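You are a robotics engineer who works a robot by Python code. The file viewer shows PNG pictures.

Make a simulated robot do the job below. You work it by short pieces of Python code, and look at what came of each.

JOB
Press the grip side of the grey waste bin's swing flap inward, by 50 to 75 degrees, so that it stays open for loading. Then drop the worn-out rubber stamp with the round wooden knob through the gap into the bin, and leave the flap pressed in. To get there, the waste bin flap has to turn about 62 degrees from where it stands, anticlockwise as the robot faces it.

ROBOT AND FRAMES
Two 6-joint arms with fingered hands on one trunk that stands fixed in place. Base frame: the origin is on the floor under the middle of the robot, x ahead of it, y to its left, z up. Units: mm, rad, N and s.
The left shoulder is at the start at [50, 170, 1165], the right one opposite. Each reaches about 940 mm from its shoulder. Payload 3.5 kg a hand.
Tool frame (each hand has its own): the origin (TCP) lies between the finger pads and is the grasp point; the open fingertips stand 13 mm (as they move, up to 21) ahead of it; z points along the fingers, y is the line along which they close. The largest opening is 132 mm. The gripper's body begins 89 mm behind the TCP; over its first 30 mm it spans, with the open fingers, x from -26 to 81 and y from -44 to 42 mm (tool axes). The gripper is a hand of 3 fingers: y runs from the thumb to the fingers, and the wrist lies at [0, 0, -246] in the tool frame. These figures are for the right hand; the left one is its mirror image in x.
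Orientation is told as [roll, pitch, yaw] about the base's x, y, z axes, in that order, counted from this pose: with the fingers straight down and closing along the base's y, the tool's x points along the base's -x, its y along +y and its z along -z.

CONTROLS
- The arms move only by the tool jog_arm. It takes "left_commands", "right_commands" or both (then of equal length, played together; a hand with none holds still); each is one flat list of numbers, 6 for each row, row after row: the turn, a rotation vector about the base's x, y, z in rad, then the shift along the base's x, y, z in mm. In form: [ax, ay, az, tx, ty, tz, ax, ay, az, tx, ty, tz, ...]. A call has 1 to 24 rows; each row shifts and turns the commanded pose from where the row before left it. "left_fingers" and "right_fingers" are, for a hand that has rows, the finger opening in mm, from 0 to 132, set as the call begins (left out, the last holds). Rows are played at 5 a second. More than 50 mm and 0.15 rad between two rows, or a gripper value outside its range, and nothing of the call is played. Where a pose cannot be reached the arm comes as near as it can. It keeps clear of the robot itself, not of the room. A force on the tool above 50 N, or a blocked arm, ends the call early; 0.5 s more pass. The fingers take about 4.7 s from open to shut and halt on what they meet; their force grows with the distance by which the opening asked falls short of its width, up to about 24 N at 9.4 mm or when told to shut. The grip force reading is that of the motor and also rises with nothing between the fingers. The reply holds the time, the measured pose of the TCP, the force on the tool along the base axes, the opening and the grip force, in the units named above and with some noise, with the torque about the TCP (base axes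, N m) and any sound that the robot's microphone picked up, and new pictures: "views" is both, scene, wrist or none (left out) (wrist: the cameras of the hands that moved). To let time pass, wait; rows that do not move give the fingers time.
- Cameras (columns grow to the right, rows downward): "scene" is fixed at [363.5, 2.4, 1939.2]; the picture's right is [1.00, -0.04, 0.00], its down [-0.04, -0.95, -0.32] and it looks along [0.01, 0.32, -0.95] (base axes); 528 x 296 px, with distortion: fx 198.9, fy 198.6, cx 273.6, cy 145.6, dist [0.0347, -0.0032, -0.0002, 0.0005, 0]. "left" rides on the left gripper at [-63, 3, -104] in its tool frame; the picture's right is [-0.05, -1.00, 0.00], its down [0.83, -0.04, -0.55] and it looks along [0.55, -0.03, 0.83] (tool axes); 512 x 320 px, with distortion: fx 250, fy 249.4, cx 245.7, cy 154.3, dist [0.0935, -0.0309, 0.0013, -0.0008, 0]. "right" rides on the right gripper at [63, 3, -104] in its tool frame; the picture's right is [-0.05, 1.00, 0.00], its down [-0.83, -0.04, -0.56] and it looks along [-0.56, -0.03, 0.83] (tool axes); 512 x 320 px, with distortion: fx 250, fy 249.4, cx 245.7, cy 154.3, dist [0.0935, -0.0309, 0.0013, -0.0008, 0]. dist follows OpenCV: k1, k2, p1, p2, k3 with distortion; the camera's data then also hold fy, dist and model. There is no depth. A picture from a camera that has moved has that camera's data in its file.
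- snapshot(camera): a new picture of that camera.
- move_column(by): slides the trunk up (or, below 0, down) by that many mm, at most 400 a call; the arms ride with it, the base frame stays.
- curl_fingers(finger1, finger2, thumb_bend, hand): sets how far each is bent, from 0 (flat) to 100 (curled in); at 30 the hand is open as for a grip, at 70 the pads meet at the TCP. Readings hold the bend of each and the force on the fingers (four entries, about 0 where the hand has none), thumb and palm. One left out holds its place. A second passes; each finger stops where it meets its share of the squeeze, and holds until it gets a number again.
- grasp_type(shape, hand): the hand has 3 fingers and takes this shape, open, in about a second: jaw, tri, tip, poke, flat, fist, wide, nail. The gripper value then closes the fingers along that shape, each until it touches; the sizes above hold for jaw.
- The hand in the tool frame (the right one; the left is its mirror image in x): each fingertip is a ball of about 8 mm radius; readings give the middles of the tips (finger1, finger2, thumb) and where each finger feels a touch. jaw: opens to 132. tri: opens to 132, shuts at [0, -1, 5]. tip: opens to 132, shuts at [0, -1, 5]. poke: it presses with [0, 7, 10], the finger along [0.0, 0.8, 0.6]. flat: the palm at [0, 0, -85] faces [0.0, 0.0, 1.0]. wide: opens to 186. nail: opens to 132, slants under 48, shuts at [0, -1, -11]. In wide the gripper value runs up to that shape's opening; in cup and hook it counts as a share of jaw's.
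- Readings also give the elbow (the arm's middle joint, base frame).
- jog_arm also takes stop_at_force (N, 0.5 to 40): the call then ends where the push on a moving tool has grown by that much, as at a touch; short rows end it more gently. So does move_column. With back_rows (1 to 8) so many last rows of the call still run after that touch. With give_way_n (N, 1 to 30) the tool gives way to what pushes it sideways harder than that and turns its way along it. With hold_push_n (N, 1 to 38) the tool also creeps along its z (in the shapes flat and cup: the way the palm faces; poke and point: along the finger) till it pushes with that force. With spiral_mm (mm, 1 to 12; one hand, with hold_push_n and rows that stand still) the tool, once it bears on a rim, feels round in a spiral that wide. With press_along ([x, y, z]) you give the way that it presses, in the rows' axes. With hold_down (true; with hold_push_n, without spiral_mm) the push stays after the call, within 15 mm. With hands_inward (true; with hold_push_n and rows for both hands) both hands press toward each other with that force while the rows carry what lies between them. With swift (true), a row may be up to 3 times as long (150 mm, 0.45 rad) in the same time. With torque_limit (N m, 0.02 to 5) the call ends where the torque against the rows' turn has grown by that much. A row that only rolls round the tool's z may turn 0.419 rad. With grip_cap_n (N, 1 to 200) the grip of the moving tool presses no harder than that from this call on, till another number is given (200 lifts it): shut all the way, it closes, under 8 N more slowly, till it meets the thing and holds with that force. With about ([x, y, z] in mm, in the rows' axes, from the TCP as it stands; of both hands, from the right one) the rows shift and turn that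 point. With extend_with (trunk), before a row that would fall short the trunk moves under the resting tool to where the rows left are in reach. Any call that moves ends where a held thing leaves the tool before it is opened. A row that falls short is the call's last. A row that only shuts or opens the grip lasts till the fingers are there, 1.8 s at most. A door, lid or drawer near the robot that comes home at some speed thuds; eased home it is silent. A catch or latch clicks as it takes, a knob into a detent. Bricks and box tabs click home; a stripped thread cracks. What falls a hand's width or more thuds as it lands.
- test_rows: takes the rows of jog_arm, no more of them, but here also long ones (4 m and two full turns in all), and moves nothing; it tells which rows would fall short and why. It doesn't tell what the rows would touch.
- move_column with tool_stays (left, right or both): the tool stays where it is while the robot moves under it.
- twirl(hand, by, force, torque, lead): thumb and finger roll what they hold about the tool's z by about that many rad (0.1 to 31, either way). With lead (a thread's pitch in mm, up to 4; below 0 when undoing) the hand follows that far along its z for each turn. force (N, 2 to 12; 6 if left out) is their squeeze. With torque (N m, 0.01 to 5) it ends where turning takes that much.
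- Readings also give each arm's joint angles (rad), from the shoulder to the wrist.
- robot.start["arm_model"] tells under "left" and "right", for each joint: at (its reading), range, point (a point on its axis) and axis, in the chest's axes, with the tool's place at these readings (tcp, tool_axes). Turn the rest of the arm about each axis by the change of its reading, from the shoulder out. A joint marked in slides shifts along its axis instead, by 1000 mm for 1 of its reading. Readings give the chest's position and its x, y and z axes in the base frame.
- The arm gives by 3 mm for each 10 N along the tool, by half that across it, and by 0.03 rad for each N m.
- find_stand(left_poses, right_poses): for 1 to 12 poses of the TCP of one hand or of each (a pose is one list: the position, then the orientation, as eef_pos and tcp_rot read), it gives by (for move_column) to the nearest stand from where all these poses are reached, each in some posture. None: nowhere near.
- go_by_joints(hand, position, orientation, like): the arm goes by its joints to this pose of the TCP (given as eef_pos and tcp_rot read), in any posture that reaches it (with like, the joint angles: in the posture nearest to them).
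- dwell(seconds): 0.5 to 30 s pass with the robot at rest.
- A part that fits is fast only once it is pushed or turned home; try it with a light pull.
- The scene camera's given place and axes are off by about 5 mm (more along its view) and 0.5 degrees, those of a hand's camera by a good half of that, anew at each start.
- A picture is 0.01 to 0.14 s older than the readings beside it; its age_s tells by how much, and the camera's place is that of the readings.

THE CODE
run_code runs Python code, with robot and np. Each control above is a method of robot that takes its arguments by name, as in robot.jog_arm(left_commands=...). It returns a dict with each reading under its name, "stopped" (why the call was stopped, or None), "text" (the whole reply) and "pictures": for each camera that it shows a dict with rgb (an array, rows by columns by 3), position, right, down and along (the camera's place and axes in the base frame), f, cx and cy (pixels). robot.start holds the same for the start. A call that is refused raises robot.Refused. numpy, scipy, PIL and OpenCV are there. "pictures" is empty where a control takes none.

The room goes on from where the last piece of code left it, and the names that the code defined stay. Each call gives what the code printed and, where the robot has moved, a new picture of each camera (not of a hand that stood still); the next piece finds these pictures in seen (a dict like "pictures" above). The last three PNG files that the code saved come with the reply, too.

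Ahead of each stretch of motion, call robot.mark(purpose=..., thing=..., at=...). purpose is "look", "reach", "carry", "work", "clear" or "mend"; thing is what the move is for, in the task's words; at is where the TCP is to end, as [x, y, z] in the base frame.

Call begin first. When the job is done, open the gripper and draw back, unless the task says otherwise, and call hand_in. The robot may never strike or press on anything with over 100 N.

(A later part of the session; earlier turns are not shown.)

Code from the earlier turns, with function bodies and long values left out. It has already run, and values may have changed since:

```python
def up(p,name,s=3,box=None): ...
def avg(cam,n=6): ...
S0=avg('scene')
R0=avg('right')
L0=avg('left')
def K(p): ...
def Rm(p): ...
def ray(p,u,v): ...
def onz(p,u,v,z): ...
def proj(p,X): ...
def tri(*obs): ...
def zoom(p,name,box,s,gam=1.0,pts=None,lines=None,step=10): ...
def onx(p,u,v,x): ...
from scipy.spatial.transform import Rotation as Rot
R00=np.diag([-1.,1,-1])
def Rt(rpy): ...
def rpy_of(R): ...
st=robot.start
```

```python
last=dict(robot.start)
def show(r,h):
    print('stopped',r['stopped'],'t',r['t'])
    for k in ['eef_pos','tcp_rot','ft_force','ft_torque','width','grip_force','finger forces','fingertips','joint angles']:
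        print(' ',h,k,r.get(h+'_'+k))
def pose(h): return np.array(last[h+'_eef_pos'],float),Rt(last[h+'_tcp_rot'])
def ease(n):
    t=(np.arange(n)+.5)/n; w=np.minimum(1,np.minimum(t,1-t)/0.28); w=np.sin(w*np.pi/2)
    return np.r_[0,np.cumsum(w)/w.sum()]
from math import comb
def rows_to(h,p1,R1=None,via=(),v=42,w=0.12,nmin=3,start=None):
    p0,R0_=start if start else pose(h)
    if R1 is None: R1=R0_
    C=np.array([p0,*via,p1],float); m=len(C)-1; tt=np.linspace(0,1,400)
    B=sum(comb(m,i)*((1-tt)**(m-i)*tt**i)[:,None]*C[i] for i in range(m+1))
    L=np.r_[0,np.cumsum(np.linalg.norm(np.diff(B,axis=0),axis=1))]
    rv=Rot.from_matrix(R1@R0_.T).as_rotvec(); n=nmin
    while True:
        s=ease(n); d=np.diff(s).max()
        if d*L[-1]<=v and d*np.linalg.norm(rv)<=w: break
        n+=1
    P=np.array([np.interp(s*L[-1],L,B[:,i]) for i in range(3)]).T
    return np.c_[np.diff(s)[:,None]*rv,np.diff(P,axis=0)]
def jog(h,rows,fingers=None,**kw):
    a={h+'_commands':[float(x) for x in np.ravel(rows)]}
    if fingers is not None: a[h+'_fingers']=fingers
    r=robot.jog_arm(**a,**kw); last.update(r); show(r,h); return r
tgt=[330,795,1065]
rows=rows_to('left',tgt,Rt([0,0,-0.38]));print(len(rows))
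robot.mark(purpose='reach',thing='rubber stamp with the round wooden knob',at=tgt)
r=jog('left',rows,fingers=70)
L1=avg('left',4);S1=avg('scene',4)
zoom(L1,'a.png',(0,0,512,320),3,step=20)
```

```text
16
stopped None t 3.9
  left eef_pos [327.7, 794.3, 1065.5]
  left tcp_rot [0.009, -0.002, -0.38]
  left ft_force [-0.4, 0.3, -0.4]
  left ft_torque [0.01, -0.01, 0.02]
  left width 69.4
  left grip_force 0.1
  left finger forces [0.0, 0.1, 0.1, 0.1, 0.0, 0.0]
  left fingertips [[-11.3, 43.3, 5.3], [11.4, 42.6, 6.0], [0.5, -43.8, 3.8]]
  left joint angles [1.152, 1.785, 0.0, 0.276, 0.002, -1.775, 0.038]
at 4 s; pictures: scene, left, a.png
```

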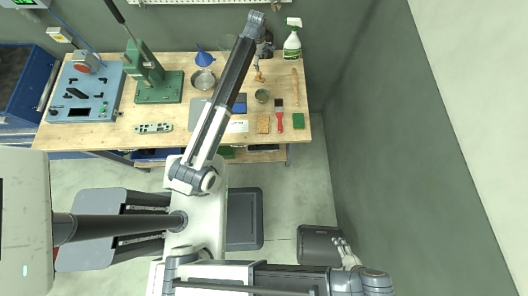

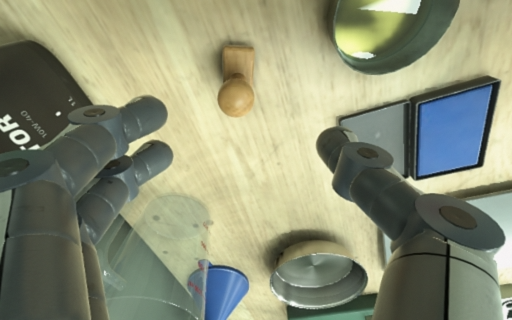

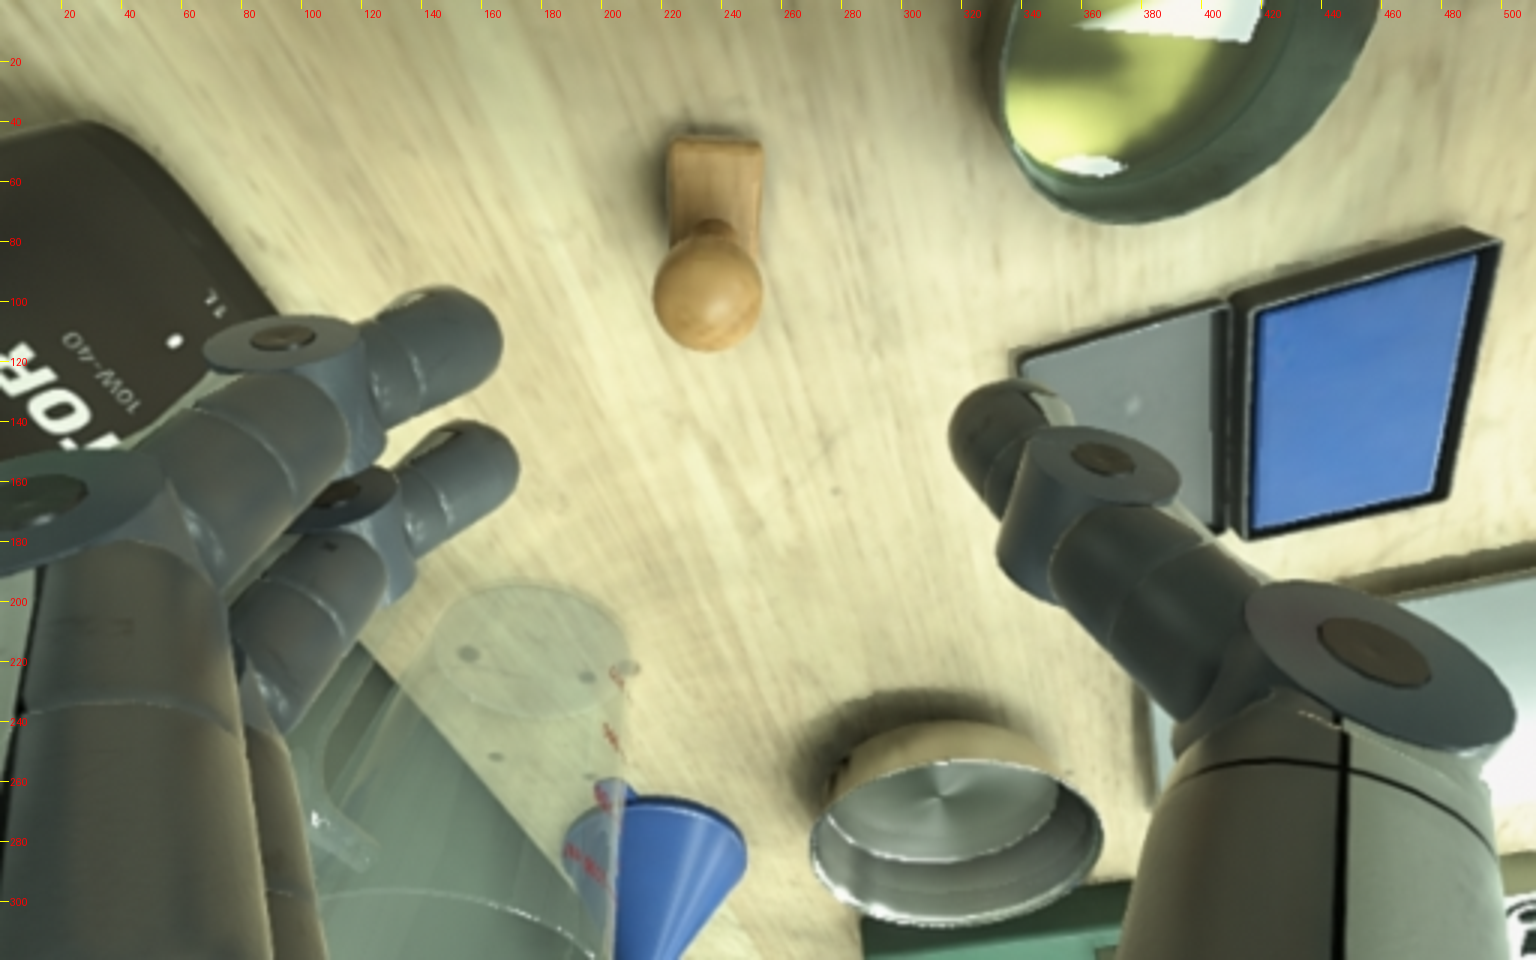

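```python
from scipy.optimize import least_squares
def adj(p,c):
    q=dict(p); M=Rm(p); M2=Rot.from_rotvec(c[:3]).as_matrix()@M
    q['right'],q['down'],q['along']=M2; q['position']=p['position']+M.T@c[3:6]; return q
def tips(r,h): return np.array(r[h+'_eef_pos'])+np.array(r[h+'_fingertips'])@Rt(r[h+'_tcp_rot']).T
r1=dict(last)
print(proj(L1,tips(r1,'left')), proj(L0,tips(st,'left')),proj(R0,tips(st,'right')),proj(S1,tips(r1,'left')))
zoom(L1,'a.png',(200,30,280,125),11)
zoom(S1,'b.png',(215,40,320,150),10)
print('knob',tri((S0,258.6+1.5,72.9-1.4),(L1,235.1,96.5)))
print('pad',tri((S0,246.2+1.5,113-1.4),(L1,499.5,80),(L0,107,253)))
print('pad',tri((S0,227.3+1.5,113.7-1.4),(L1,482,165),(L0,116,293)))
```

```text
[[158.54 114.37]
 [166.69 153.6 ]
 [336.06 145.28]] [[ 88.29 106.2 ]
 [101.51 150.08]
 [401.3  145.76]] [[409.   104.58]
 [394.94 149.31]
 [ 97.46 141.73]] [[265.62  55.16]
 [261.71  54.25]
 [257.98  66.84]]
knob (array([316.09, 811.09, 955.09]), [array([-0.1, -0.1]), array([ 0. , -0.8])])
pad (array([236.18, 572.12, 910.21]), [array([-0.1, -0.3]), array([-4.1, -4.7]), array([1.5, 2.7])])
pad (array([128.64, 572.9 , 916.41]), [array([-0.1, -1. ]), array([ 0. , -0.9]), array([ 3.1, -0.9])])
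at 4 s; pictures: a.png, b.png
```

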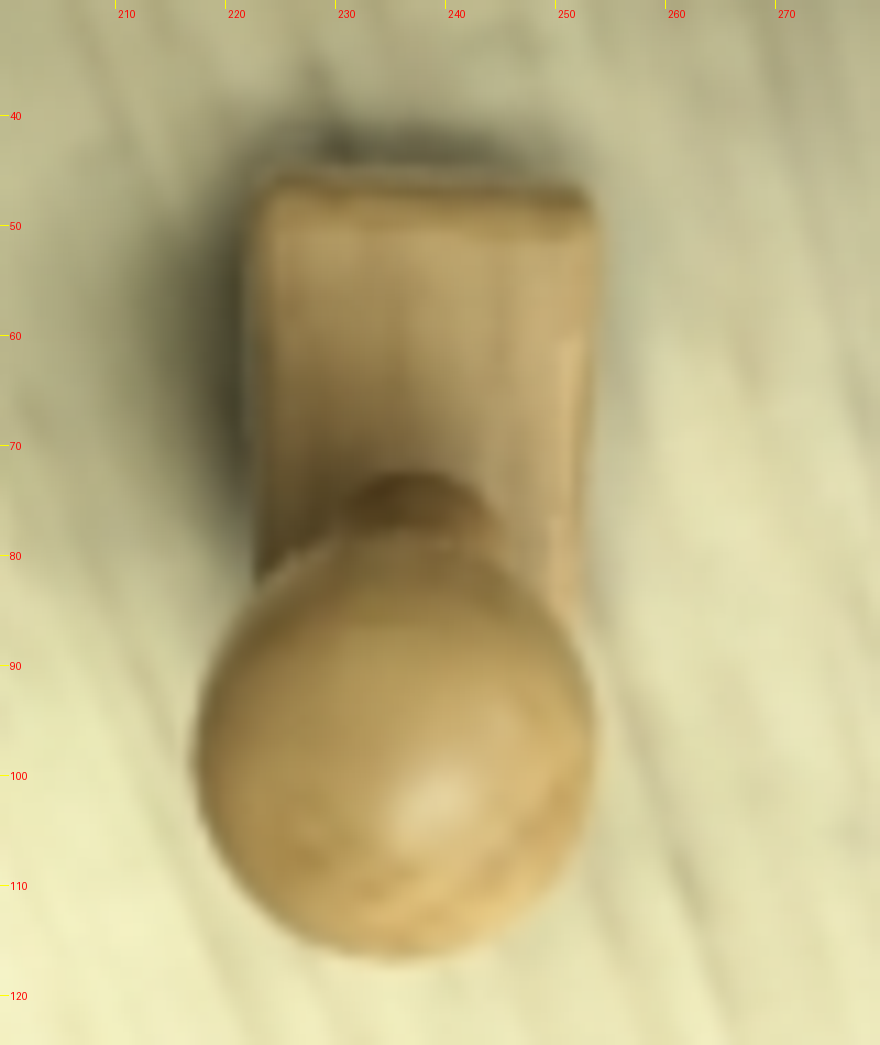

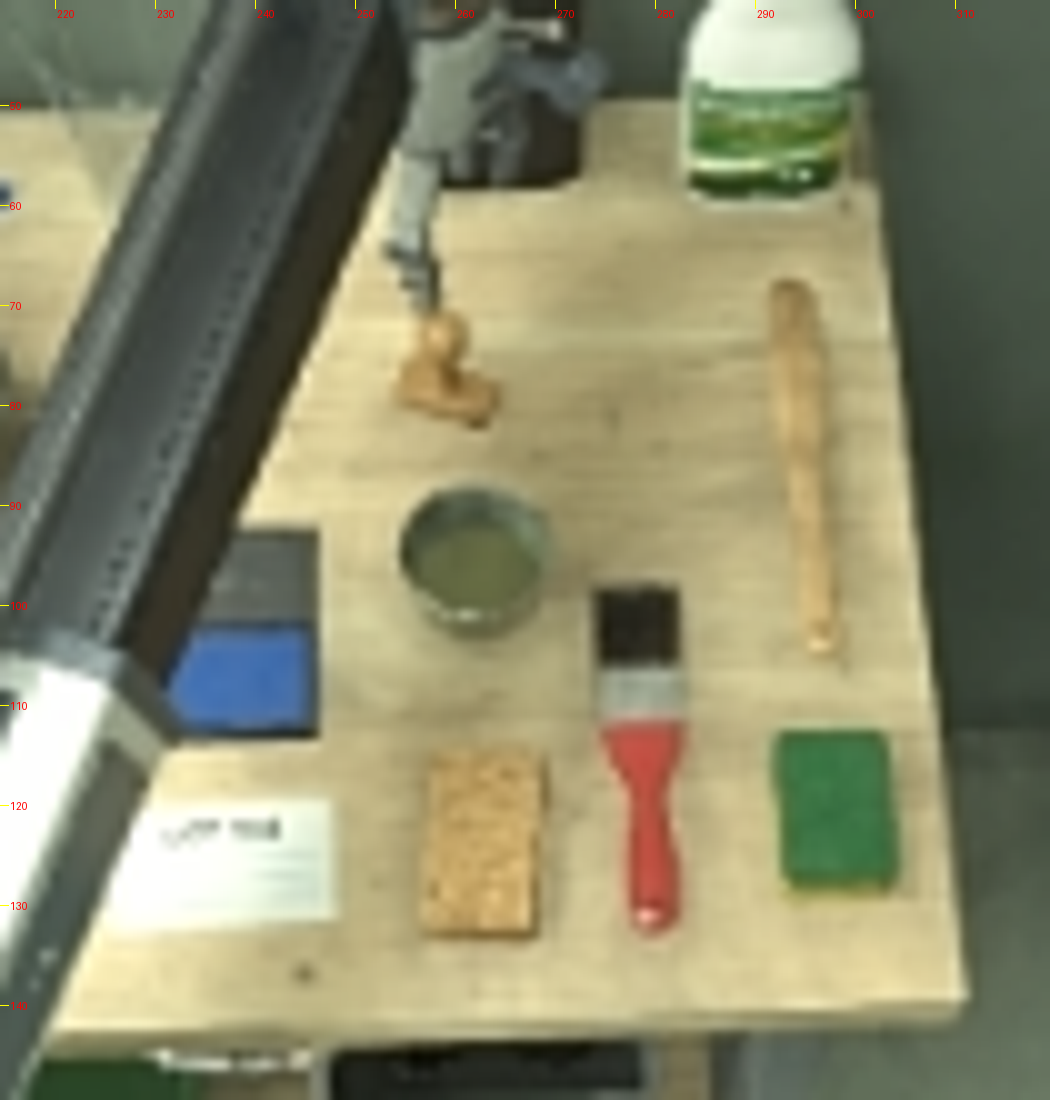

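```python
robot.mark(purpose='reach',thing='rubber stamp with the round wooden knob',at=[315,807,960])
r=jog('left',rows_to('left',[315,806.5,1000],Rt([0.009,0,-0.38]),v=25),fingers=58)
L2=avg('left',4); r2=dict(last)
zoom(L2,'a.png',(130,50,380,210),6,pts=proj(L2,tips(r2,'left')))
```

```text
stopped None t 5.8
  left eef_pos [316.7, 808.5, 1003.4]
  left tcp_rot [-0.002, -0.004, -0.382]
  left ft_force [-0.1, -0.1, 0.1]
  left ft_torque [-0.03, -0.02, 0.03]
  left width 57.6
  left grip_force 0.1
  left finger forces [0.0, 0.0, 0.1, 0.0, 0.0, 0.0]
  left fingertips [[-11.8, 36.9, 5.0], [12.5, 36.9, 4.8], [-0.4, -38.6, 4.2]]
  left joint angles [1.178, 1.693, 0.0, 0.274, 0.005, -1.695, 0.014]
at 6 s; pictures: scene, left, a.png
```

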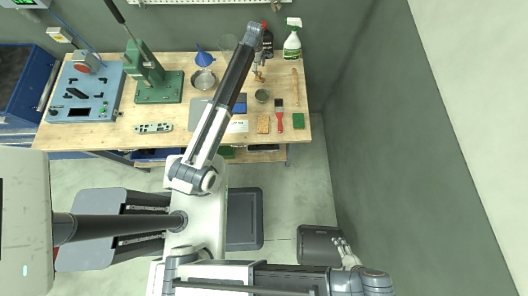

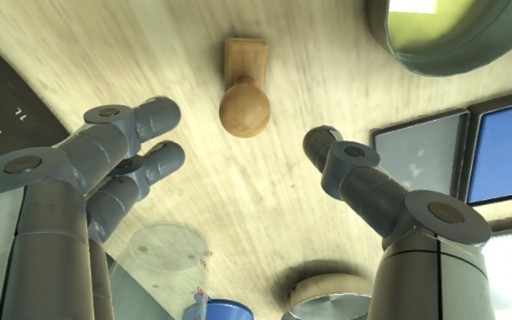

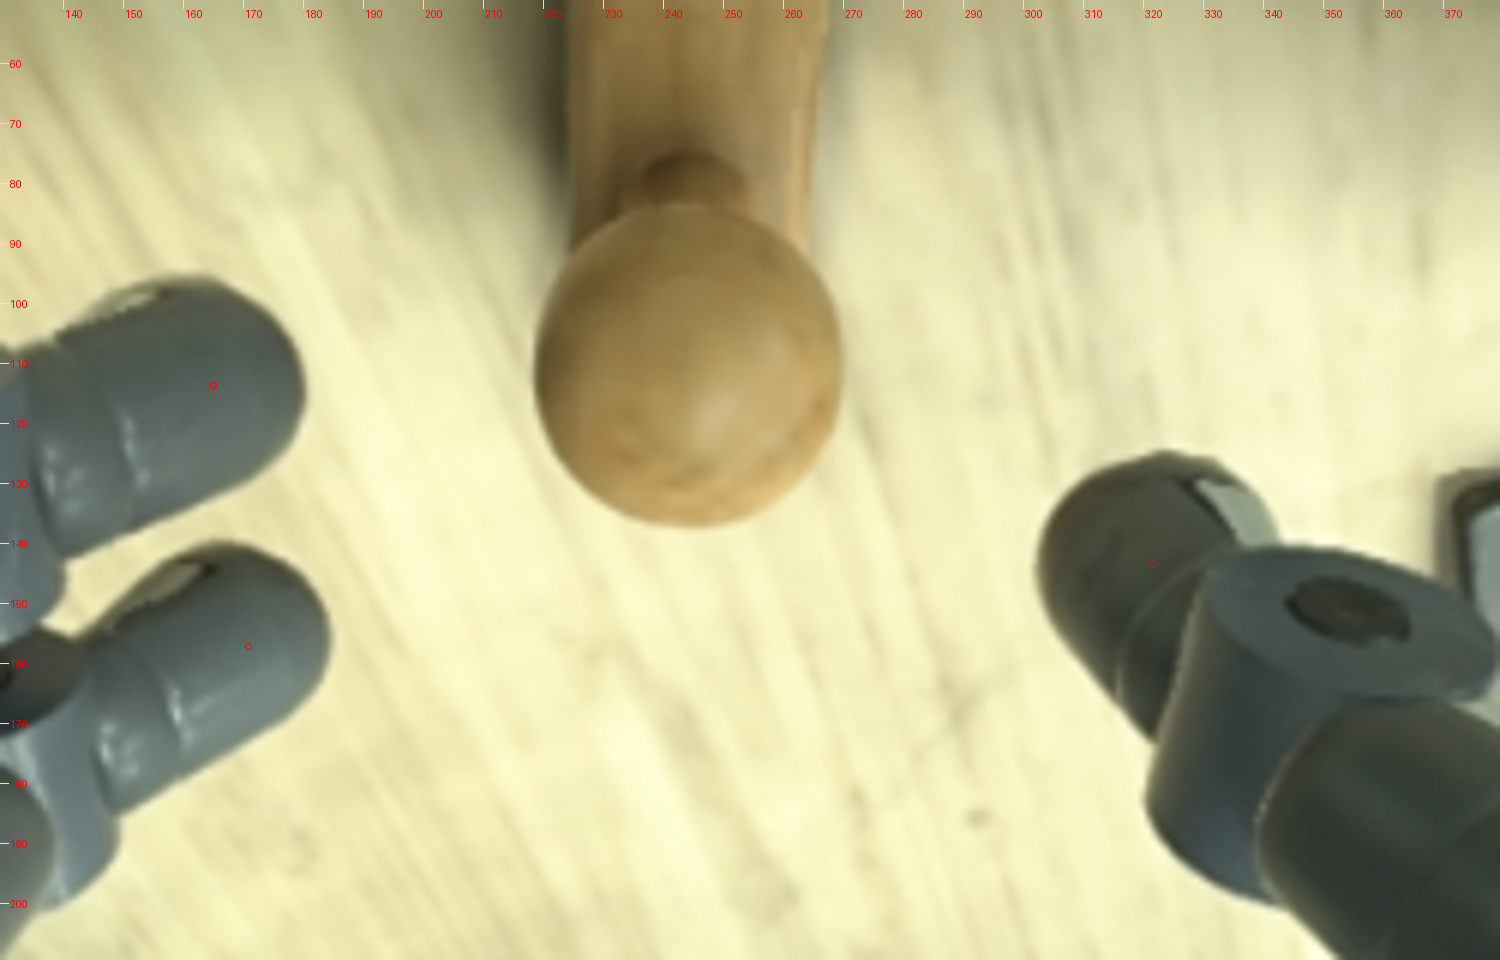

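```python
a1=np.arccos(ray(L1,216.8,98)@ray(L1,253.6,96));a2=np.arccos(ray(L2,218.5,111)@ray(L2,270.1,110))
for D in (30,31,32,33,34):
    print(D,L1['position']+ray(L1,235.2+2.5,97.5)*D/2/np.sin(a1/2),L2['position']+ray(L2,244.3+2.5,111)*D/2/np.sin(a2/2))
print(tri((S0,260.1,71.5),(L1,237.7,97.5),(L2,246.8,111)))
print(L2['position'], r2['left_eef_pos'])
```

```text
30 [320.09 806.54 973.27] [318.83 806.01 969.74]
31 [317.81 807.62 966.72] [316.93 806.63 965.2 ]
32 [315.54 808.7  960.16] [315.04 807.25 960.66]
33 [313.27 809.78 953.61] [313.14 807.87 956.12]
34 [310.99 810.85 947.06] [311.25 808.48 951.58]
(array([315.79, 807.68, 959.99]), [array([-0.2, -0.2]), array([ 1. , -0.7]), array([-1. , -1.3])])
[ 375.7  787.5 1106. ] [316.7, 808.5, 1003.4]
at 6 s; pictures: none, as the robot has not moved
```

```python
robot.mark(purpose='reach',thing='rubber stamp with the round wooden knob',at=[315.3,807.5,962])
s=np.diff(ease(4)); rows=np.c_[np.zeros((4,3)),s[:,None]*np.array([-1,-0.7,-40.5])]
r=jog('left',rows,fingers=46)
r=jog('left',np.zeros((6,6)),fingers=10,grip_cap_n=12)
```

```text
stopped None t 7.0
  left eef_pos [316.1, 805.9, 960.3]
  left tcp_rot [-0.002, -0.004, -0.382]
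  left ft_force [-0.1, 0.0, -1.3]
  left ft_torque [0.01, -0.03, -0.02]
  left width 45.8
  left grip_force 0.1
  left finger forces [0.0, 0.1, 0.1, 0.0, 0.0, 0.0]
  left fingertips [[-11.9, 31.0, 5.2], [11.7, 31.2, 4.5], [0.2, -32.9, 3.5]]
  left joint angles [1.176, 1.634, 0.0, 0.269, 0.005, -1.635, 0.014]
stopped None t 9.0
  left eef_pos [316.2, 806.0, 960.2]
  left tcp_rot [-0.002, -0.004, -0.382]
  left ft_force [-0.3, 0.2, -0.7]
  left ft_torque [0.02, 0.03, 0.01]
  left width 22.7
  left grip_force 8.6
  left finger forces [2.7, 4.5, 0.0, 0.1, 7.0, 0.1]
  left fingertips [[-12.3, 18.2, 5.3], [12.5, 20.1, 5.4], [0.1, -19.3, 4.1]]
  left joint angles [1.176, 1.634, 0.0, 0.269, 0.005, -1.635, 0.014]
at 9 s; pictures: scene, left
```

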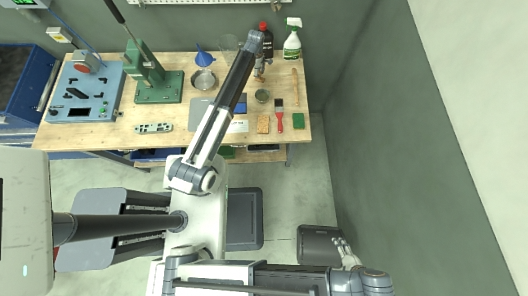

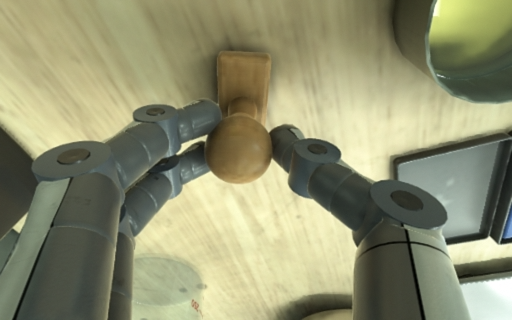

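```python
L3=avg('left',3)
zoom(L3,'a.png',(130,30,380,210),5,pts=proj(L3,tips(last,'left')))
print(robot.test_rows(left_commands=[0,0,0,0,0,60, 0,0,0.38,280,-620,40, 0,0,0,10,-60,-150])['text'])
print(robot.test_rows(right_commands=[0,0,0,0,0,-350])['text'])
```

```text
every row is in reach
left fingertips at the last pose, as now bent (base frame): [[617.0, 145.0, 905.0], [593.0, 147.0, 904.0], [605.0, 108.0, 906.0]]
every row is in reach
right fingertips at the last pose, as now bent (base frame): [[575.0, -85.0, 813.0], [599.0, -85.0, 813.0], [587.0, -234.0, 814.0]]
at 9 s; pictures: scene, a.png
```

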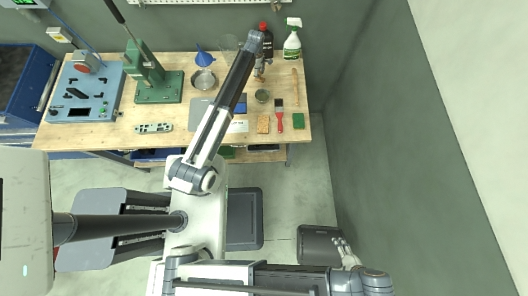

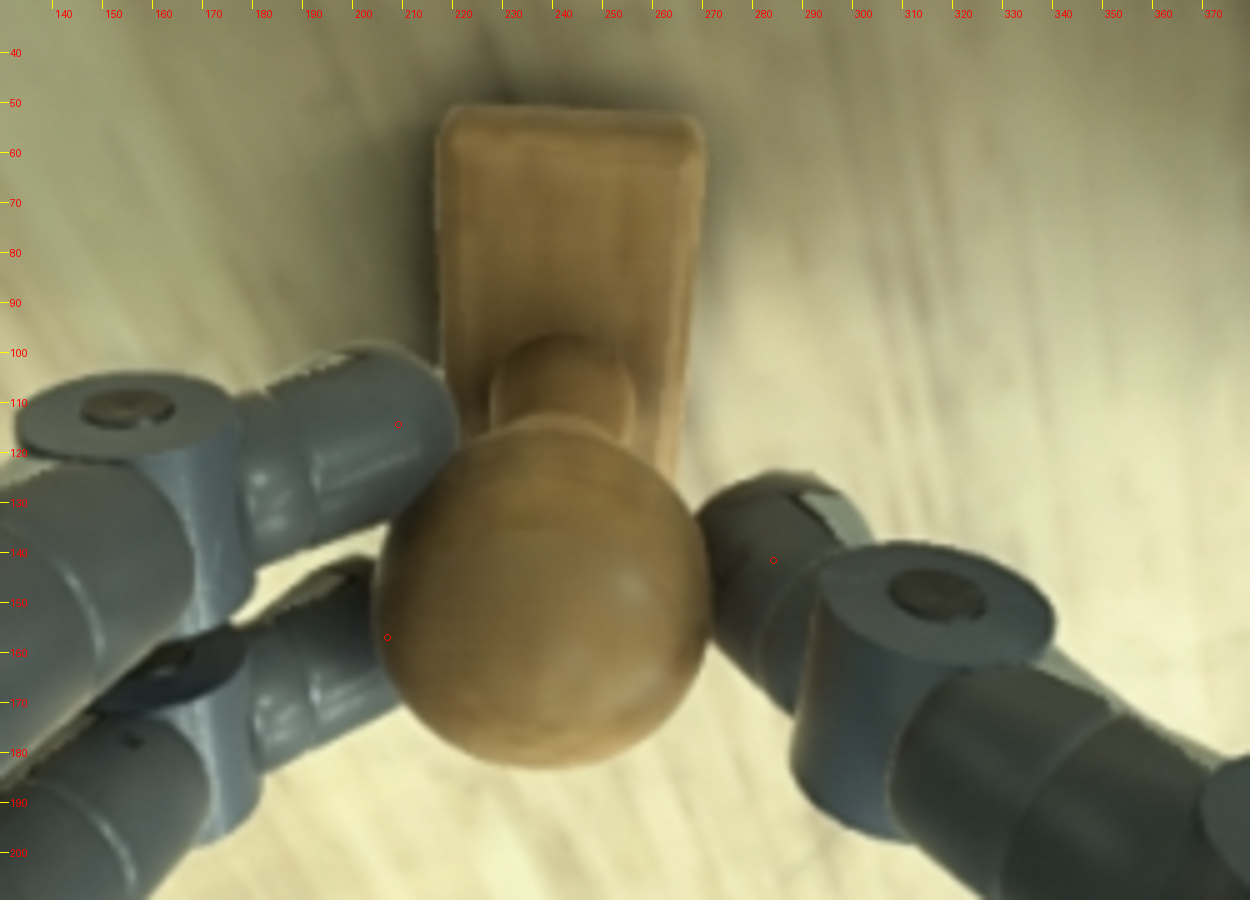

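```python
tgt=[660,180,1030]
rows=rows_to('left',tgt,Rt([0,0,0.25]),via=[[314,800,1090],[316,780,1100],[480,500,1070]],v=45)
print(len(rows));print(pose('left')[0]+np.cumsum(rows[:,3:],0))
t=robot.test_rows(left_commands=[float(x) for x in rows.ravel()])['text'];print(t)
if 'every row' in t:
    robot.mark(purpose='carry',thing='rubber stamp with the round wooden knob',at=tgt)
    r=jog('left',rows)
```

```text
23
[[ 316.11  805.74  965.45]
 [ 315.92  804.76  980.87]
 [ 316.18  801.79 1005.42]
 [ 319.59  791.73 1036.  ]
 [ 331.69  765.89 1060.91]
 [ 350.29  730.11 1072.36]
 [ 370.77  692.31 1076.4 ]
 [ 391.65  654.5  1077.01]
 [ 412.7   616.8  1075.83]
 [ 433.84  579.2  1073.58]
 [ 455.04  541.68 1070.65]
 [ 476.27  504.21 1067.26]
 [ 497.51  466.78 1063.54]
 [ 518.76  429.38 1059.57]
 [ 540.    391.99 1055.43]
 [ 561.23  354.61 1051.15]
 [ 582.44  317.24 1046.76]
 [ 603.07  280.84 1042.4 ]
 [ 621.9   247.56 1038.36]
 [ 637.82  219.37 1034.89]
 [ 649.9   197.94 1032.24]
 [ 657.44  184.55 1030.57]
 [ 660.    180.   1030.  ]]
every row is in reach
left fingertips at the last pose, as now bent (base frame): [[666.0, 201.0, 1025.0], [642.0, 197.0, 1024.0], [663.0, 162.0, 1026.0]]
stopped None t 14.7
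  left eef_pos [658.7, 180.2, 1030.0]
  left tcp_rot [0.002, 0.002, 0.25]
  left ft_force [-0.3, -1.1, -0.2]
  left ft_torque [0.02, -0.02, 0.01]
  left width 22.0
  left grip_force 8.5
  left finger forces [2.5, 4.7, 0.0, 0.1, 6.7, 0.1]
  left fingertips [[-12.3, 18.2, 5.3], [11.6, 20.0, 5.5], [0.2, -20.3, 4.2]]
  left joint angles [0.017, 1.754, 0.0, 0.199, -0.002, -1.754, 1.801]
at 15 s; pictures: scene, left
```

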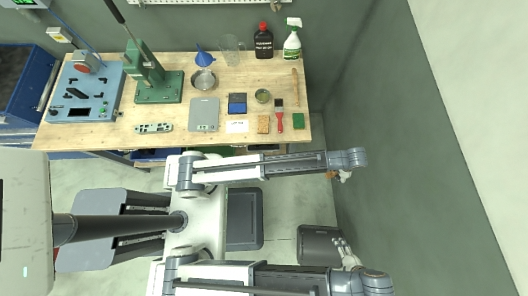

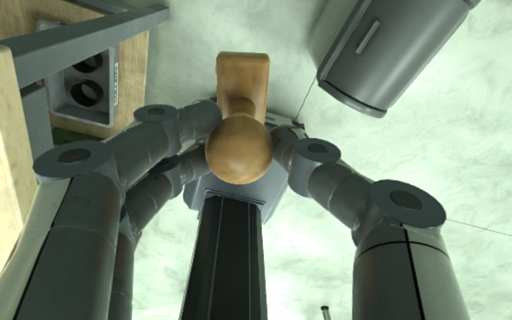

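```python
L4=avg('left',5)
robot.mark(purpose='reach',thing="grey waste bin's swing flap",at=[588,-158,906])
r=robot.move_column(by=-260); last.update(r); show(r,'left');show(r,'right');print(r['chest position'])
L5=avg('left',5);R5=avg('right',5);S5=avg('scene',5)
zoom(L4,'a.png',(295,0,500,130),7,0.6)
zoom(L5,'b.png',(310,0,512,190),6,0.6)
zoom(R5,'c.png',(140,0,320,190),6,0.6)
```

```text
stopped None t 18.2
  left eef_pos [658.9, 181.8, 769.1]
  left tcp_rot [0.002, 0.002, 0.25]
  left ft_force [-0.5, -0.1, 0.3]
  left ft_torque [0.0, -0.01, -0.02]
  left width 22.0
  left grip_force 8.3
  left finger forces [2.3, 5.0, 0.0, 0.0, 6.8, 0.0]
  left fingertips [[-12.3, 18.2, 5.3], [11.6, 20.0, 5.5], [0.2, -20.3, 4.2]]
  left joint angles [0.017, 1.751, 0.0, 0.199, -0.002, -1.752, 1.801]
stopped None t 18.2
  right eef_pos [589.0, -158.6, 906.2]
  right tcp_rot [0.0, 0.002, 0.0]
  right ft_force [0.1, -0.2, -0.1]
  right ft_torque [-0.01, 0.01, 0.0]
  right width 131.9
  right grip_force 0.0
  right finger forces [0.0, 0.0, 0.1, 0.0, 0.1, 0.0]
  right fingertips [[12.3, 74.2, 5.2], [-11.3, 74.1, 4.1], [0.4, -74.9, 4.5]]
  right joint angles [-0.019, 2.002, 0.0, 0.173, 0.0, -2.004, -1.552]
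[1.2, 0.6, 905.3]
at 18 s; pictures: scene, right, left, a.png, b.png, c.png
```

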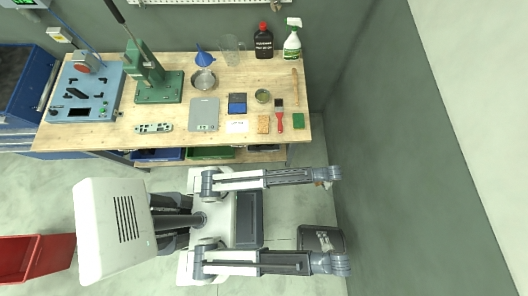

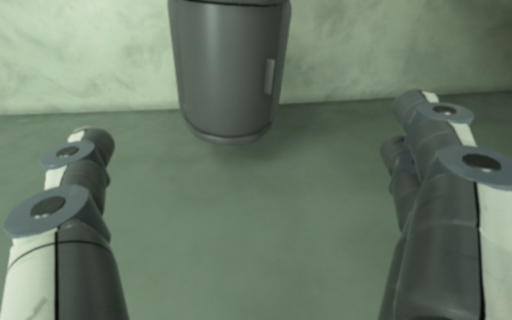

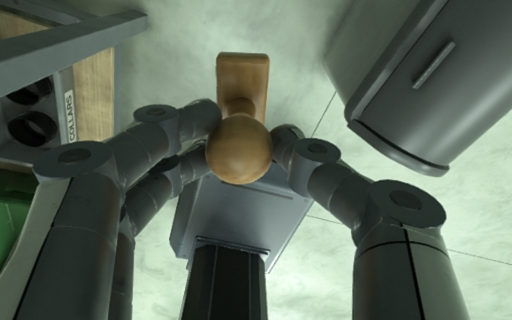

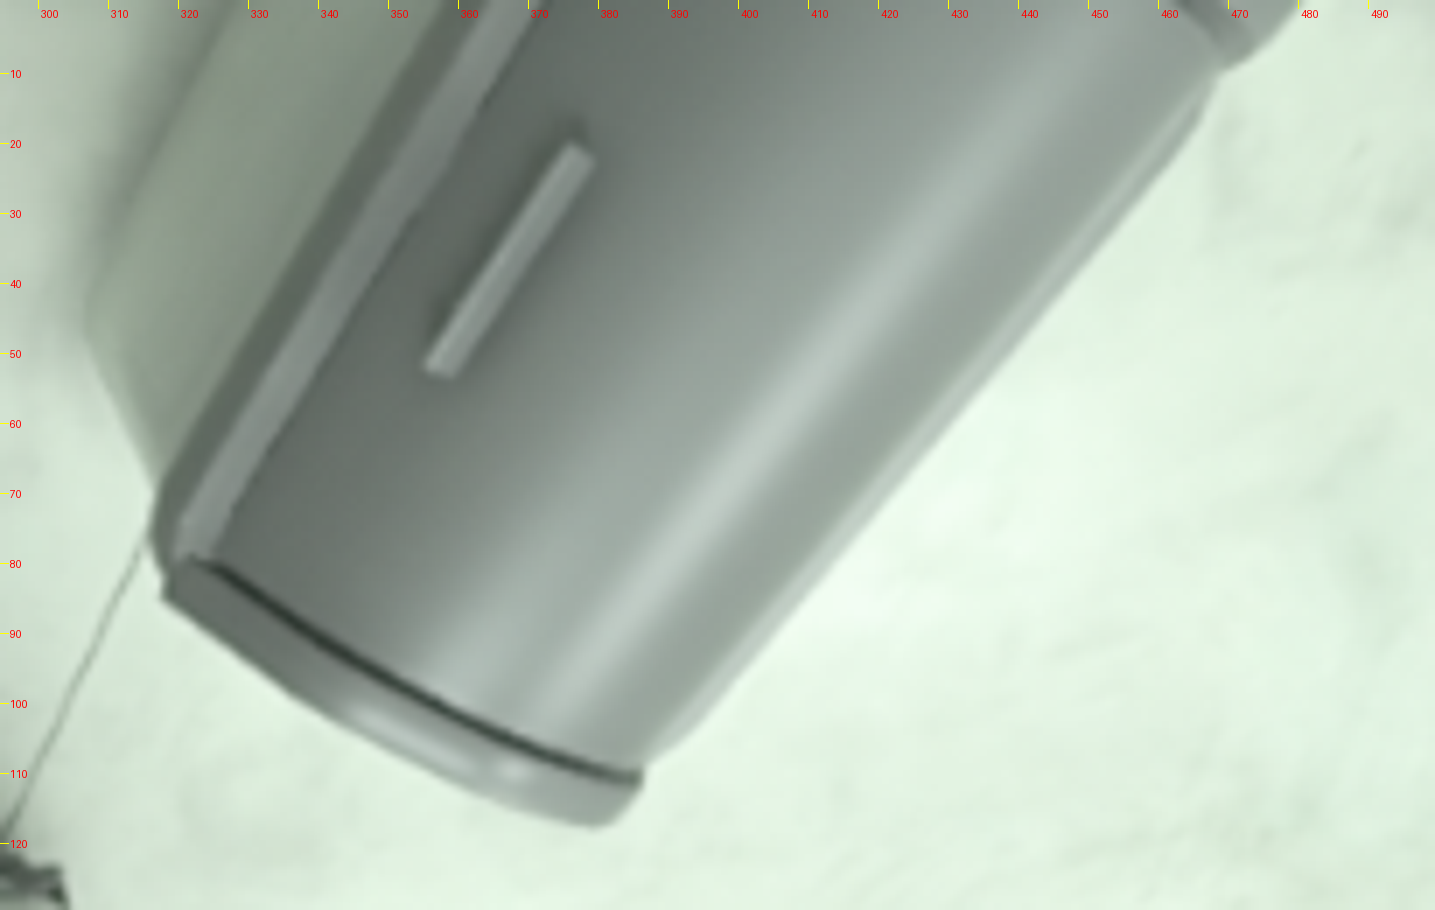

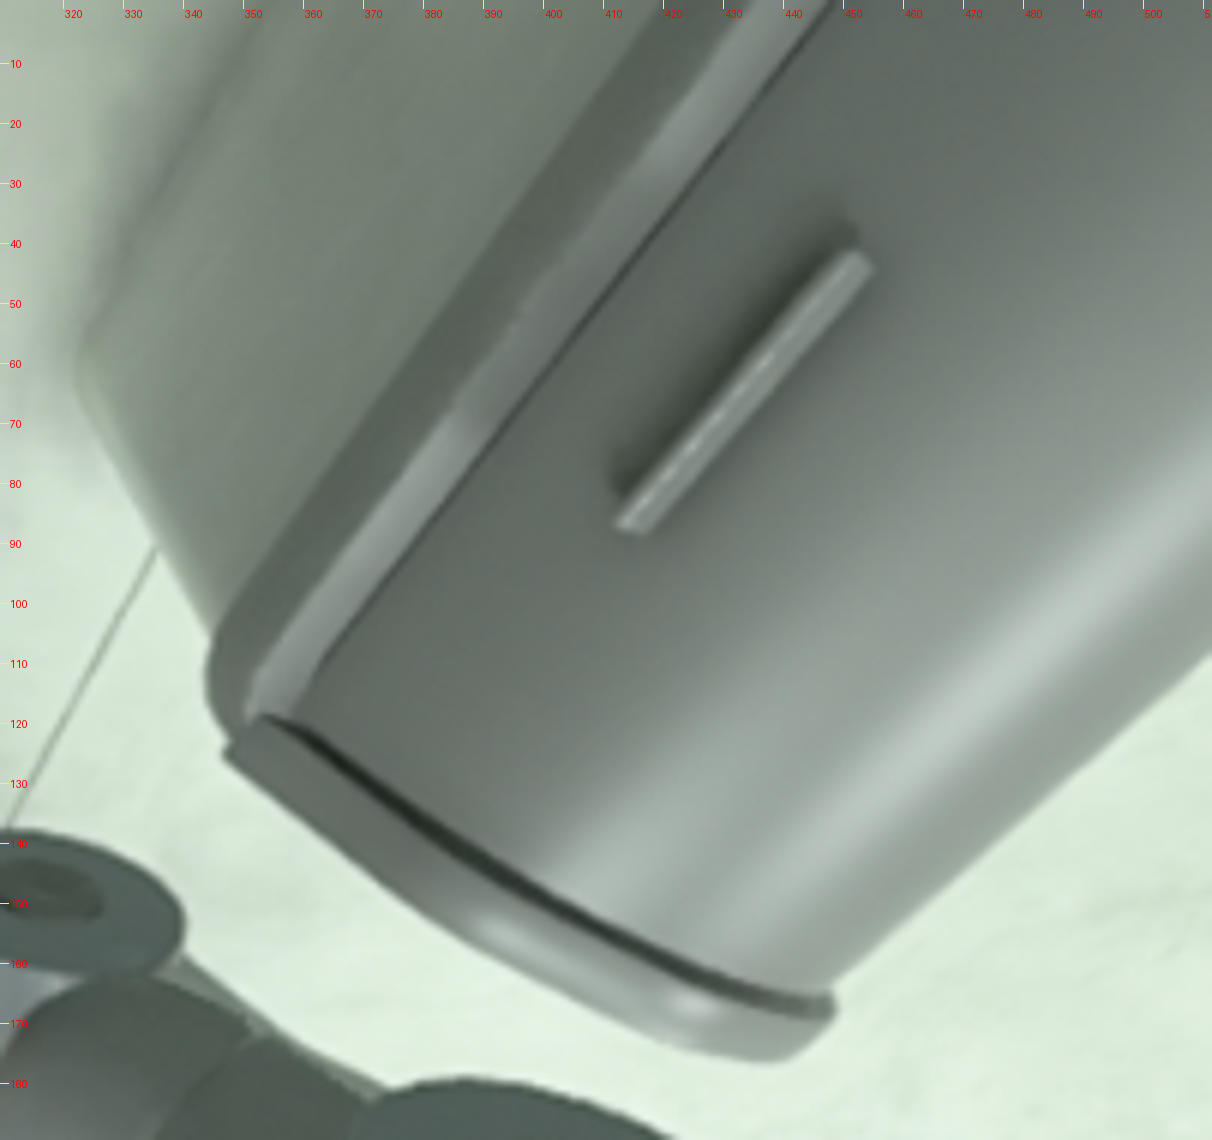

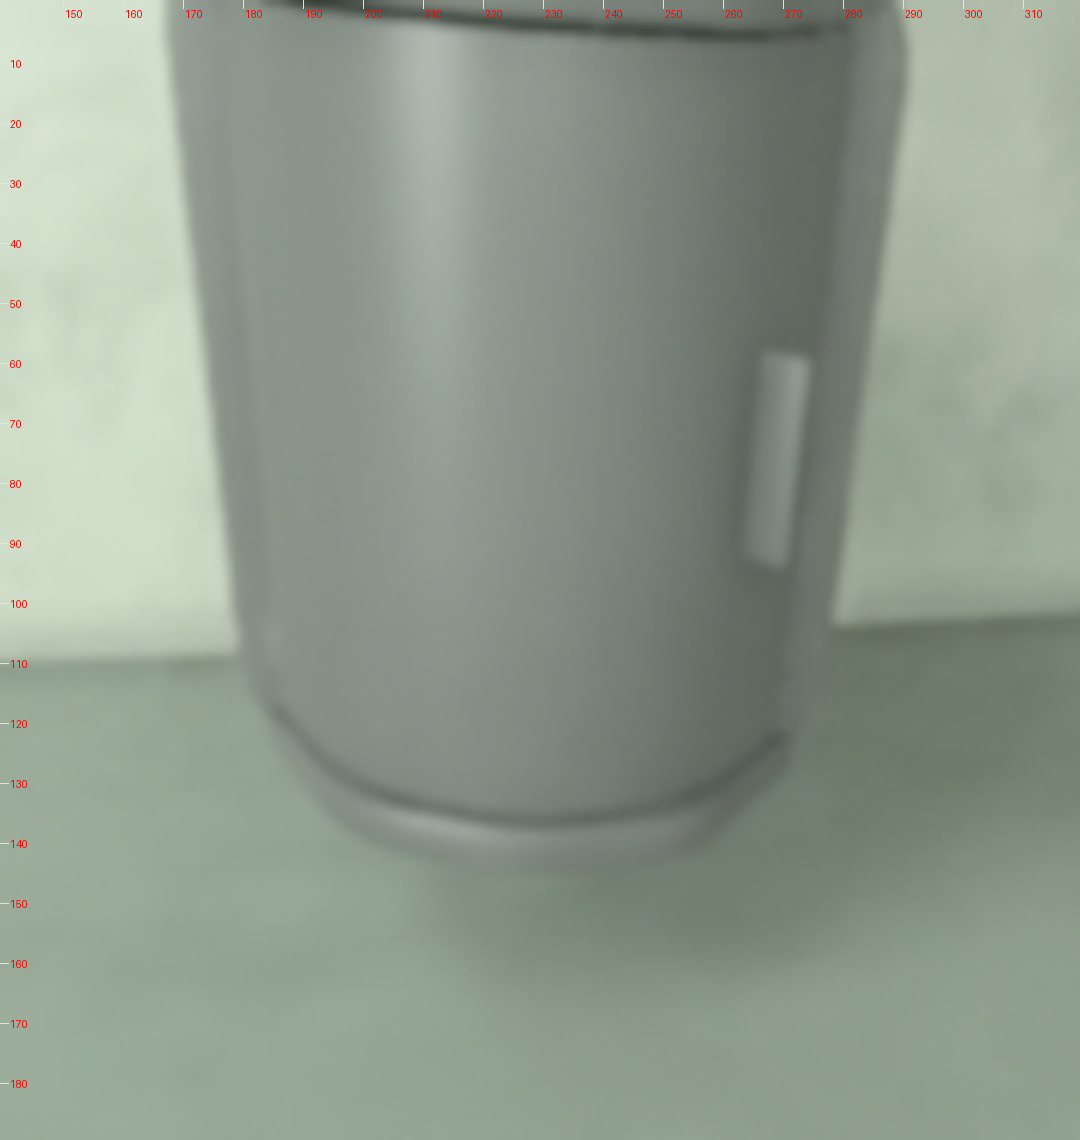

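```python
V=dict(S0=S0,S1=S1,S5=S5,L0=L0,L1=L1,L2=L2,L4=L4,L5=L5,R0=R0,R5=R5)
obs={
'gn':[('S0',315.6,231.3),('R0',264,37),('R5',271.5,58.5),('L4',356.7,53),('L5',414,88)],
'gf':[('S0',326.3,232),('R0',262,64.2),('R5',268,93.8),('L4',377.5,20.8),('L5',453,42)],
'ck':[('L0',397.5,28),('L4',321.5,79),('L5',353,118.5)],
'corner':[('S0',311,139.3),('L0',198,44)],
'c1':[('S0',247.7,119.2),('L0',129.5,250.5)],
'c2':[('S0',225.7,120.3),('L0',143,289.5)],
'c3':[('S0',225.5,133),('L0',180,289)],
'k1':[('S0',210.7,138),('L0',196,308)],
'k2':[('S0',225.3,114.2),('L0',121.5,289)],
'k3':[('S1',244.8,136.7),('L0',191,255.5)],
'knob':[('S0',258.6,72.9),('L1',235.2,97.5),('L2',244.3,111)],
'pad':[('S0',227.3,113.5),('L1',482,165),('L0',116,293)],
}
names=list(obs); X0=np.array([tri(*[(V[c],u,v) for c,u,v in obs[n]])[0] for n in names])
ci={'S':0,'L':1,'R':2}
nomt=lambda r,h,T: np.array(r[h+'_eef_pos'])+np.array(T)@Rt(r[h+'_tcp_rot']).T
fixed=[('S0',tips(st,'left')[2],(320.7,151)),('S0',tips(st,'right')[0],(333.2,238.7)),('S0',tips(st,'right')[1],(339.9,238.5)),
 ('L2',tips(r2,'left')[0],(162.5,113.5)),('L2',tips(r2,'left')[1],(168.5,155.5)),('L2',tips(r2,'left')[2],(320.5,144)),
 ('R0',tips(st,'right')[0],(412,107)),('R0',tips(st,'right')[1],(397,152)),('R0',tips(st,'right')[2],(95,145))]
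def res(x):
    C=x[:18].reshape(3,6);X=x[19:].reshape(-1,3); o=[]
    A={k:adj(p,C[ci[k[0]]]) for k,p in V.items()}
    for n,Xi in zip(names,X):
        for c,u,v in obs[n]: o+=list((proj(A[c],Xi)[0]-[u,v])/(0.35 if c[0]=='S' else 0.8))
    for c,Xi,uv in fixed: o+=list((proj(A[c],Xi)[0]-uv)/(0.6 if c[0]=='S' else 2.5))
    o+=list((C[:,:3]/np.array([[.009],[.006],[.006]])).ravel())+list((C[:,3:]/np.array([[5],[3],[3]])).ravel())
    o.append((X[0,2]-X[1,2])/1)
    o+=[(X[i,2]-X[4,2])/1 for i in (5,6,7,8,9)]
    for c,u,v in [('R0',180,88.2),('R0',290,83),('R5',160,109),('R5',300,102.5),('S0',335.5,215)]:
        o.append((onz(A[c],u,v,0)[0]-x[18])/4)
    return np.array(o)
sol=least_squares(res,np.r_[np.zeros(18),940,X0.ravel()],x_scale='jac')
CC=sol.x[:18].reshape(3,6);print(sol.cost,np.degrees(CC[:,:3]),CC[:,3:],sol.x[18])
for n,Xi in zip(names,sol.x[19:].reshape(-1,3)):print(n,Xi)
A={k:adj(p,CC[ci[k[0]]]) for k,p in V.items()}
zoom(S5,'a.png',(280,210,370,290),12,0.6)
```

```text
13.612323361621067 [[-0.46 -0.56 -0.1 ]
 [ 0.28 -0.03 -0.1 ]
 [ 0.18  0.2   0.02]] [[-2.67 -1.98 -6.9 ]
 [ 0.42 -0.4   2.86]
 [ 0.47 -1.56  1.73]] 947.11127700513
gn [ 657.25 -111.31  452.65]
gf [ 732.37 -118.52  452.71]
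ck [563.23 -76.76 400.67]
corner [598.52 395.75 905.41]
c1 [243.29 536.22 904.74]
c2 [116.54 533.06 905.08]
c3 [118.19 456.56 904.92]
k1 [ 37.98 428.4  904.46]
k2 [114.39 575.15 904.46]
k3 [228.09 428.34 904.49]
knob [317.76 807.9  968.7 ]
pad [127.88 575.66 918.22]
at 18 s; pictures: a.png
```

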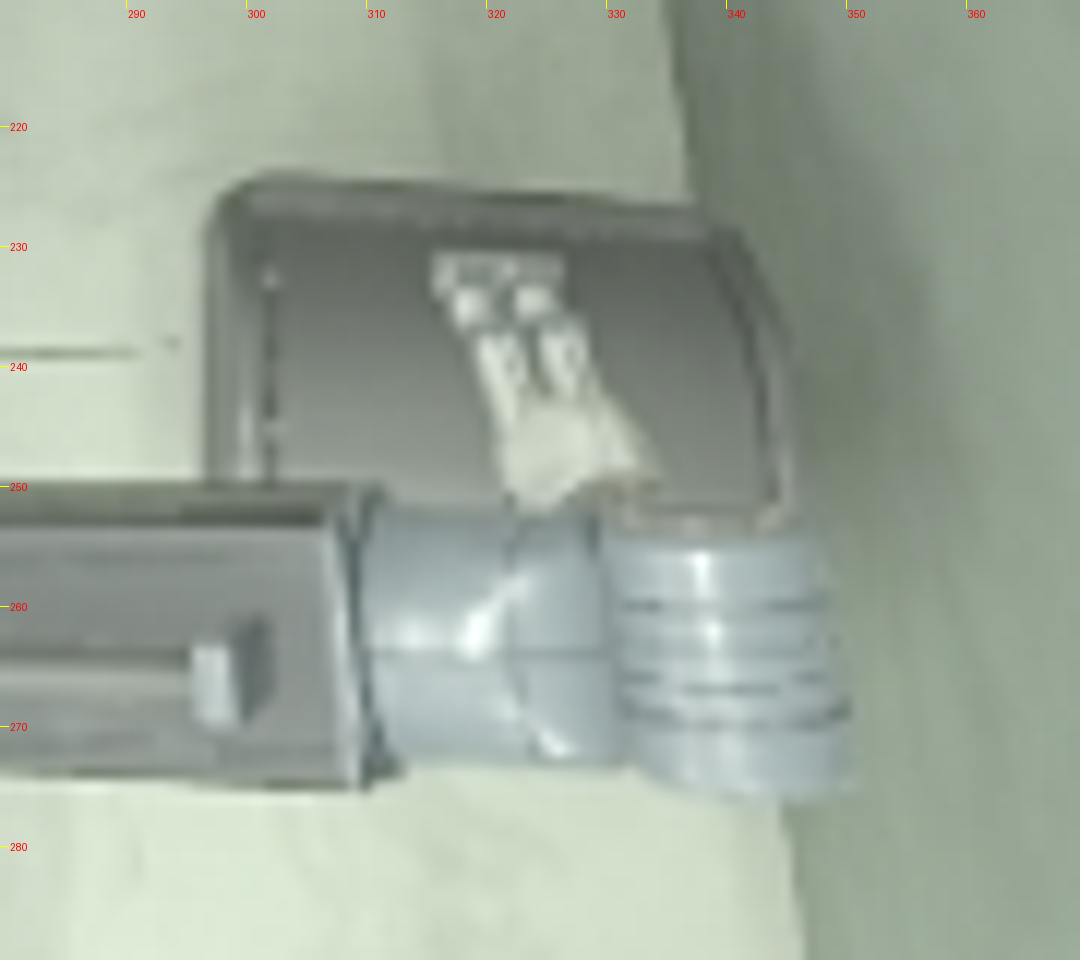

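```python
def setbin(yaw):
    global ea,eb,G0
    ea=np.array([np.cos(yaw),np.sin(yaw),0]);eb=np.array([-np.sin(yaw),np.cos(yaw),0]);G0=np.array([694.8,-114.9,0])
def tob(X): X=np.array(X)-G0; return np.stack([X@ea,X@eb,X[...,2]],-1)
def fromb(q): q=np.array(q,float); return G0+q[...,0:1]*ea+q[...,1:2]*eb+q[...,2:3]*np.array([0,0,1.])
def ona(p,u,v,a):
    d=ray(p,u,v);o=p['position']; return tob(o+d*(a-(o-G0)@ea)/(d@ea))
# yaw from long edges
for c,a,b,z in [('L5',(447,0),(365,106),400),('L5',(415,0),(347,101),380),('L4',(356,0),(318,67),380),('R5',(290,20),(278.3,100),400),('R5',(167.7,15),(178.5,100),400),('S0',(303,224),(336,226.5),400),('L5',(511,108.5),(450,161.5),490),('L4',(461,22),(394,102),400)]:
    p,q=onz(A[c],*a,z),onz(A[c],*b,z);d=p-q;print(c,np.degrees(np.arctan(d[1]/d[0])),p,q)
setbin(np.radians(-5.3))
near={'L5':[(357.5,119),(362,120.5),(372,128),(384,137.3),(400,147),(415,155),(430,162),(440,164.7),(447,164.7)],
'L4':[(325,79.3),(335,86.3),(350,95.8),(365,104),(378,108.8),(385,109.5)],
'R5':[(281,4.8),(270,6),(250,6),(230,5),(210,3.8),(195,2.3),(185,0.7)]}
far={'R5':[(269.5,121.5),(265,125),(260,129),(250,133.5),(240,135.3),(230,135.8),(220,135.3),(210,134),(200,130.5),(192,124),(186,117)],
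'R0':[(264,88.5),(254,94),(236,96),(218,94),(208,90.5),(200,85)]}
for c,l in near.items():
    print(c);print(np.array([np.r_[ona(A[c],*uv,-130)[1:],ona(A[c],*uv,-133)[1:]] for uv in l]))
for c,l in far.items():
    print(c,'far');print(np.array([np.r_[ona(A[c],*uv,130)[1:],ona(A[c],*uv,133)[1:]] for uv in l]))
print(tob(sol.x[19:].reshape(-1,3)[:3]))
```

```text
L5 -6.243841905169556 [ 780.8  -105.84  400.  ] [593.43 -85.34 400.  ]
L5 -4.210169741897204 [769.82 -70.36 380.  ] [587.53 -56.94 380.  ]
L4 -5.169786764340235 [758.48 -74.74 380.  ] [587.3  -59.25 380.  ]
R5 -6.506423811441482 [593.52 -68.64 400.  ] [768.87 -88.64 400.  ]
R5 -5.362511558214729 [ 572.48 -324.61  400.  ] [ 756.85 -341.91  400.  ]
S0 -6.390389687130921 [583.17 -63.38 400.  ] [817.68 -89.65 400.  ]
L5 -6.630152948941595 [ 675.92 -244.71  490.  ] [ 565.07 -231.82  490.  ]
L4 -6.110781328128216 [ 786.31 -340.42  400.  ] [ 560.52 -316.24  400.  ]
L5
[[  21.96  409.46   14.9   398.34]
 [  10.44  407.49    3.1   396.33]
 [  -1.83  430.95   -9.46  420.36]
 [ -14.32  458.91  -22.26  448.99]
 [ -37.91  478.58  -46.41  469.12]
 [ -62.56  490.5   -71.65  481.33]
 [ -90.27  497.07 -100.03  488.06]
 [-116.84  491.28 -127.24  482.13]
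 [-144.86  476.65 -155.93  467.15]]
L4
[[  18.87  408.51   11.77  391.24]
 [  -2.02  445.26   -9.62  428.86]
 [ -34.82  484.71  -43.2   469.25]
 [ -71.3   507.56  -80.55  492.65]
 [-114.85  501.3  -125.15  486.25]
 [-151.49  475.1  -162.67  459.41]]
R5
[[  16.69  379.44   10.46  432.85]
 [ -10.19  427.14  -14.14  476.51]
 [ -49.75  450.57  -50.35  497.95]
 [ -87.42  451.36  -84.83  498.67]
 [-125.    450.19 -119.22  497.6 ]
 [-155.3   436.02 -146.95  484.63]
 [-179.27  410.7  -168.89  461.46]]
R5 far
[[  15.8   405.1    16.54  398.97]
 [   2.52  426.55    3.13  420.63]
 [ -11.45  449.69  -10.99  444.01]
 [ -36.9   474.98  -36.7   469.56]
 [ -60.99  485.74  -61.03  480.42]
 [ -84.68  490.    -84.96  484.72]
 [-108.45  489.44 -108.97  484.16]
 [-132.63  485.05 -133.39  479.72]
 [-158.67  469.68 -159.7   464.21]
 [-183.76  437.19 -185.05  431.39]
 [-206.47  398.38 -207.99  392.18]]
R0 far
[[  16.67  412.26   17.41  403.52]
 [ -19.67  469.66  -19.29  461.51]
 [ -78.26  494.3   -78.48  486.4 ]
 [-136.97  483.58 -137.78  475.57]
 [-172.68  455.72 -173.86  447.43]
 [-206.65  405.27 -208.18  396.46]]
[[ -37.72    0.11  452.65]
 [  37.74   -0.13  452.71]
 [-134.53   25.83  400.67]]
at 18 s; pictures: none, as the robot has not moved
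```

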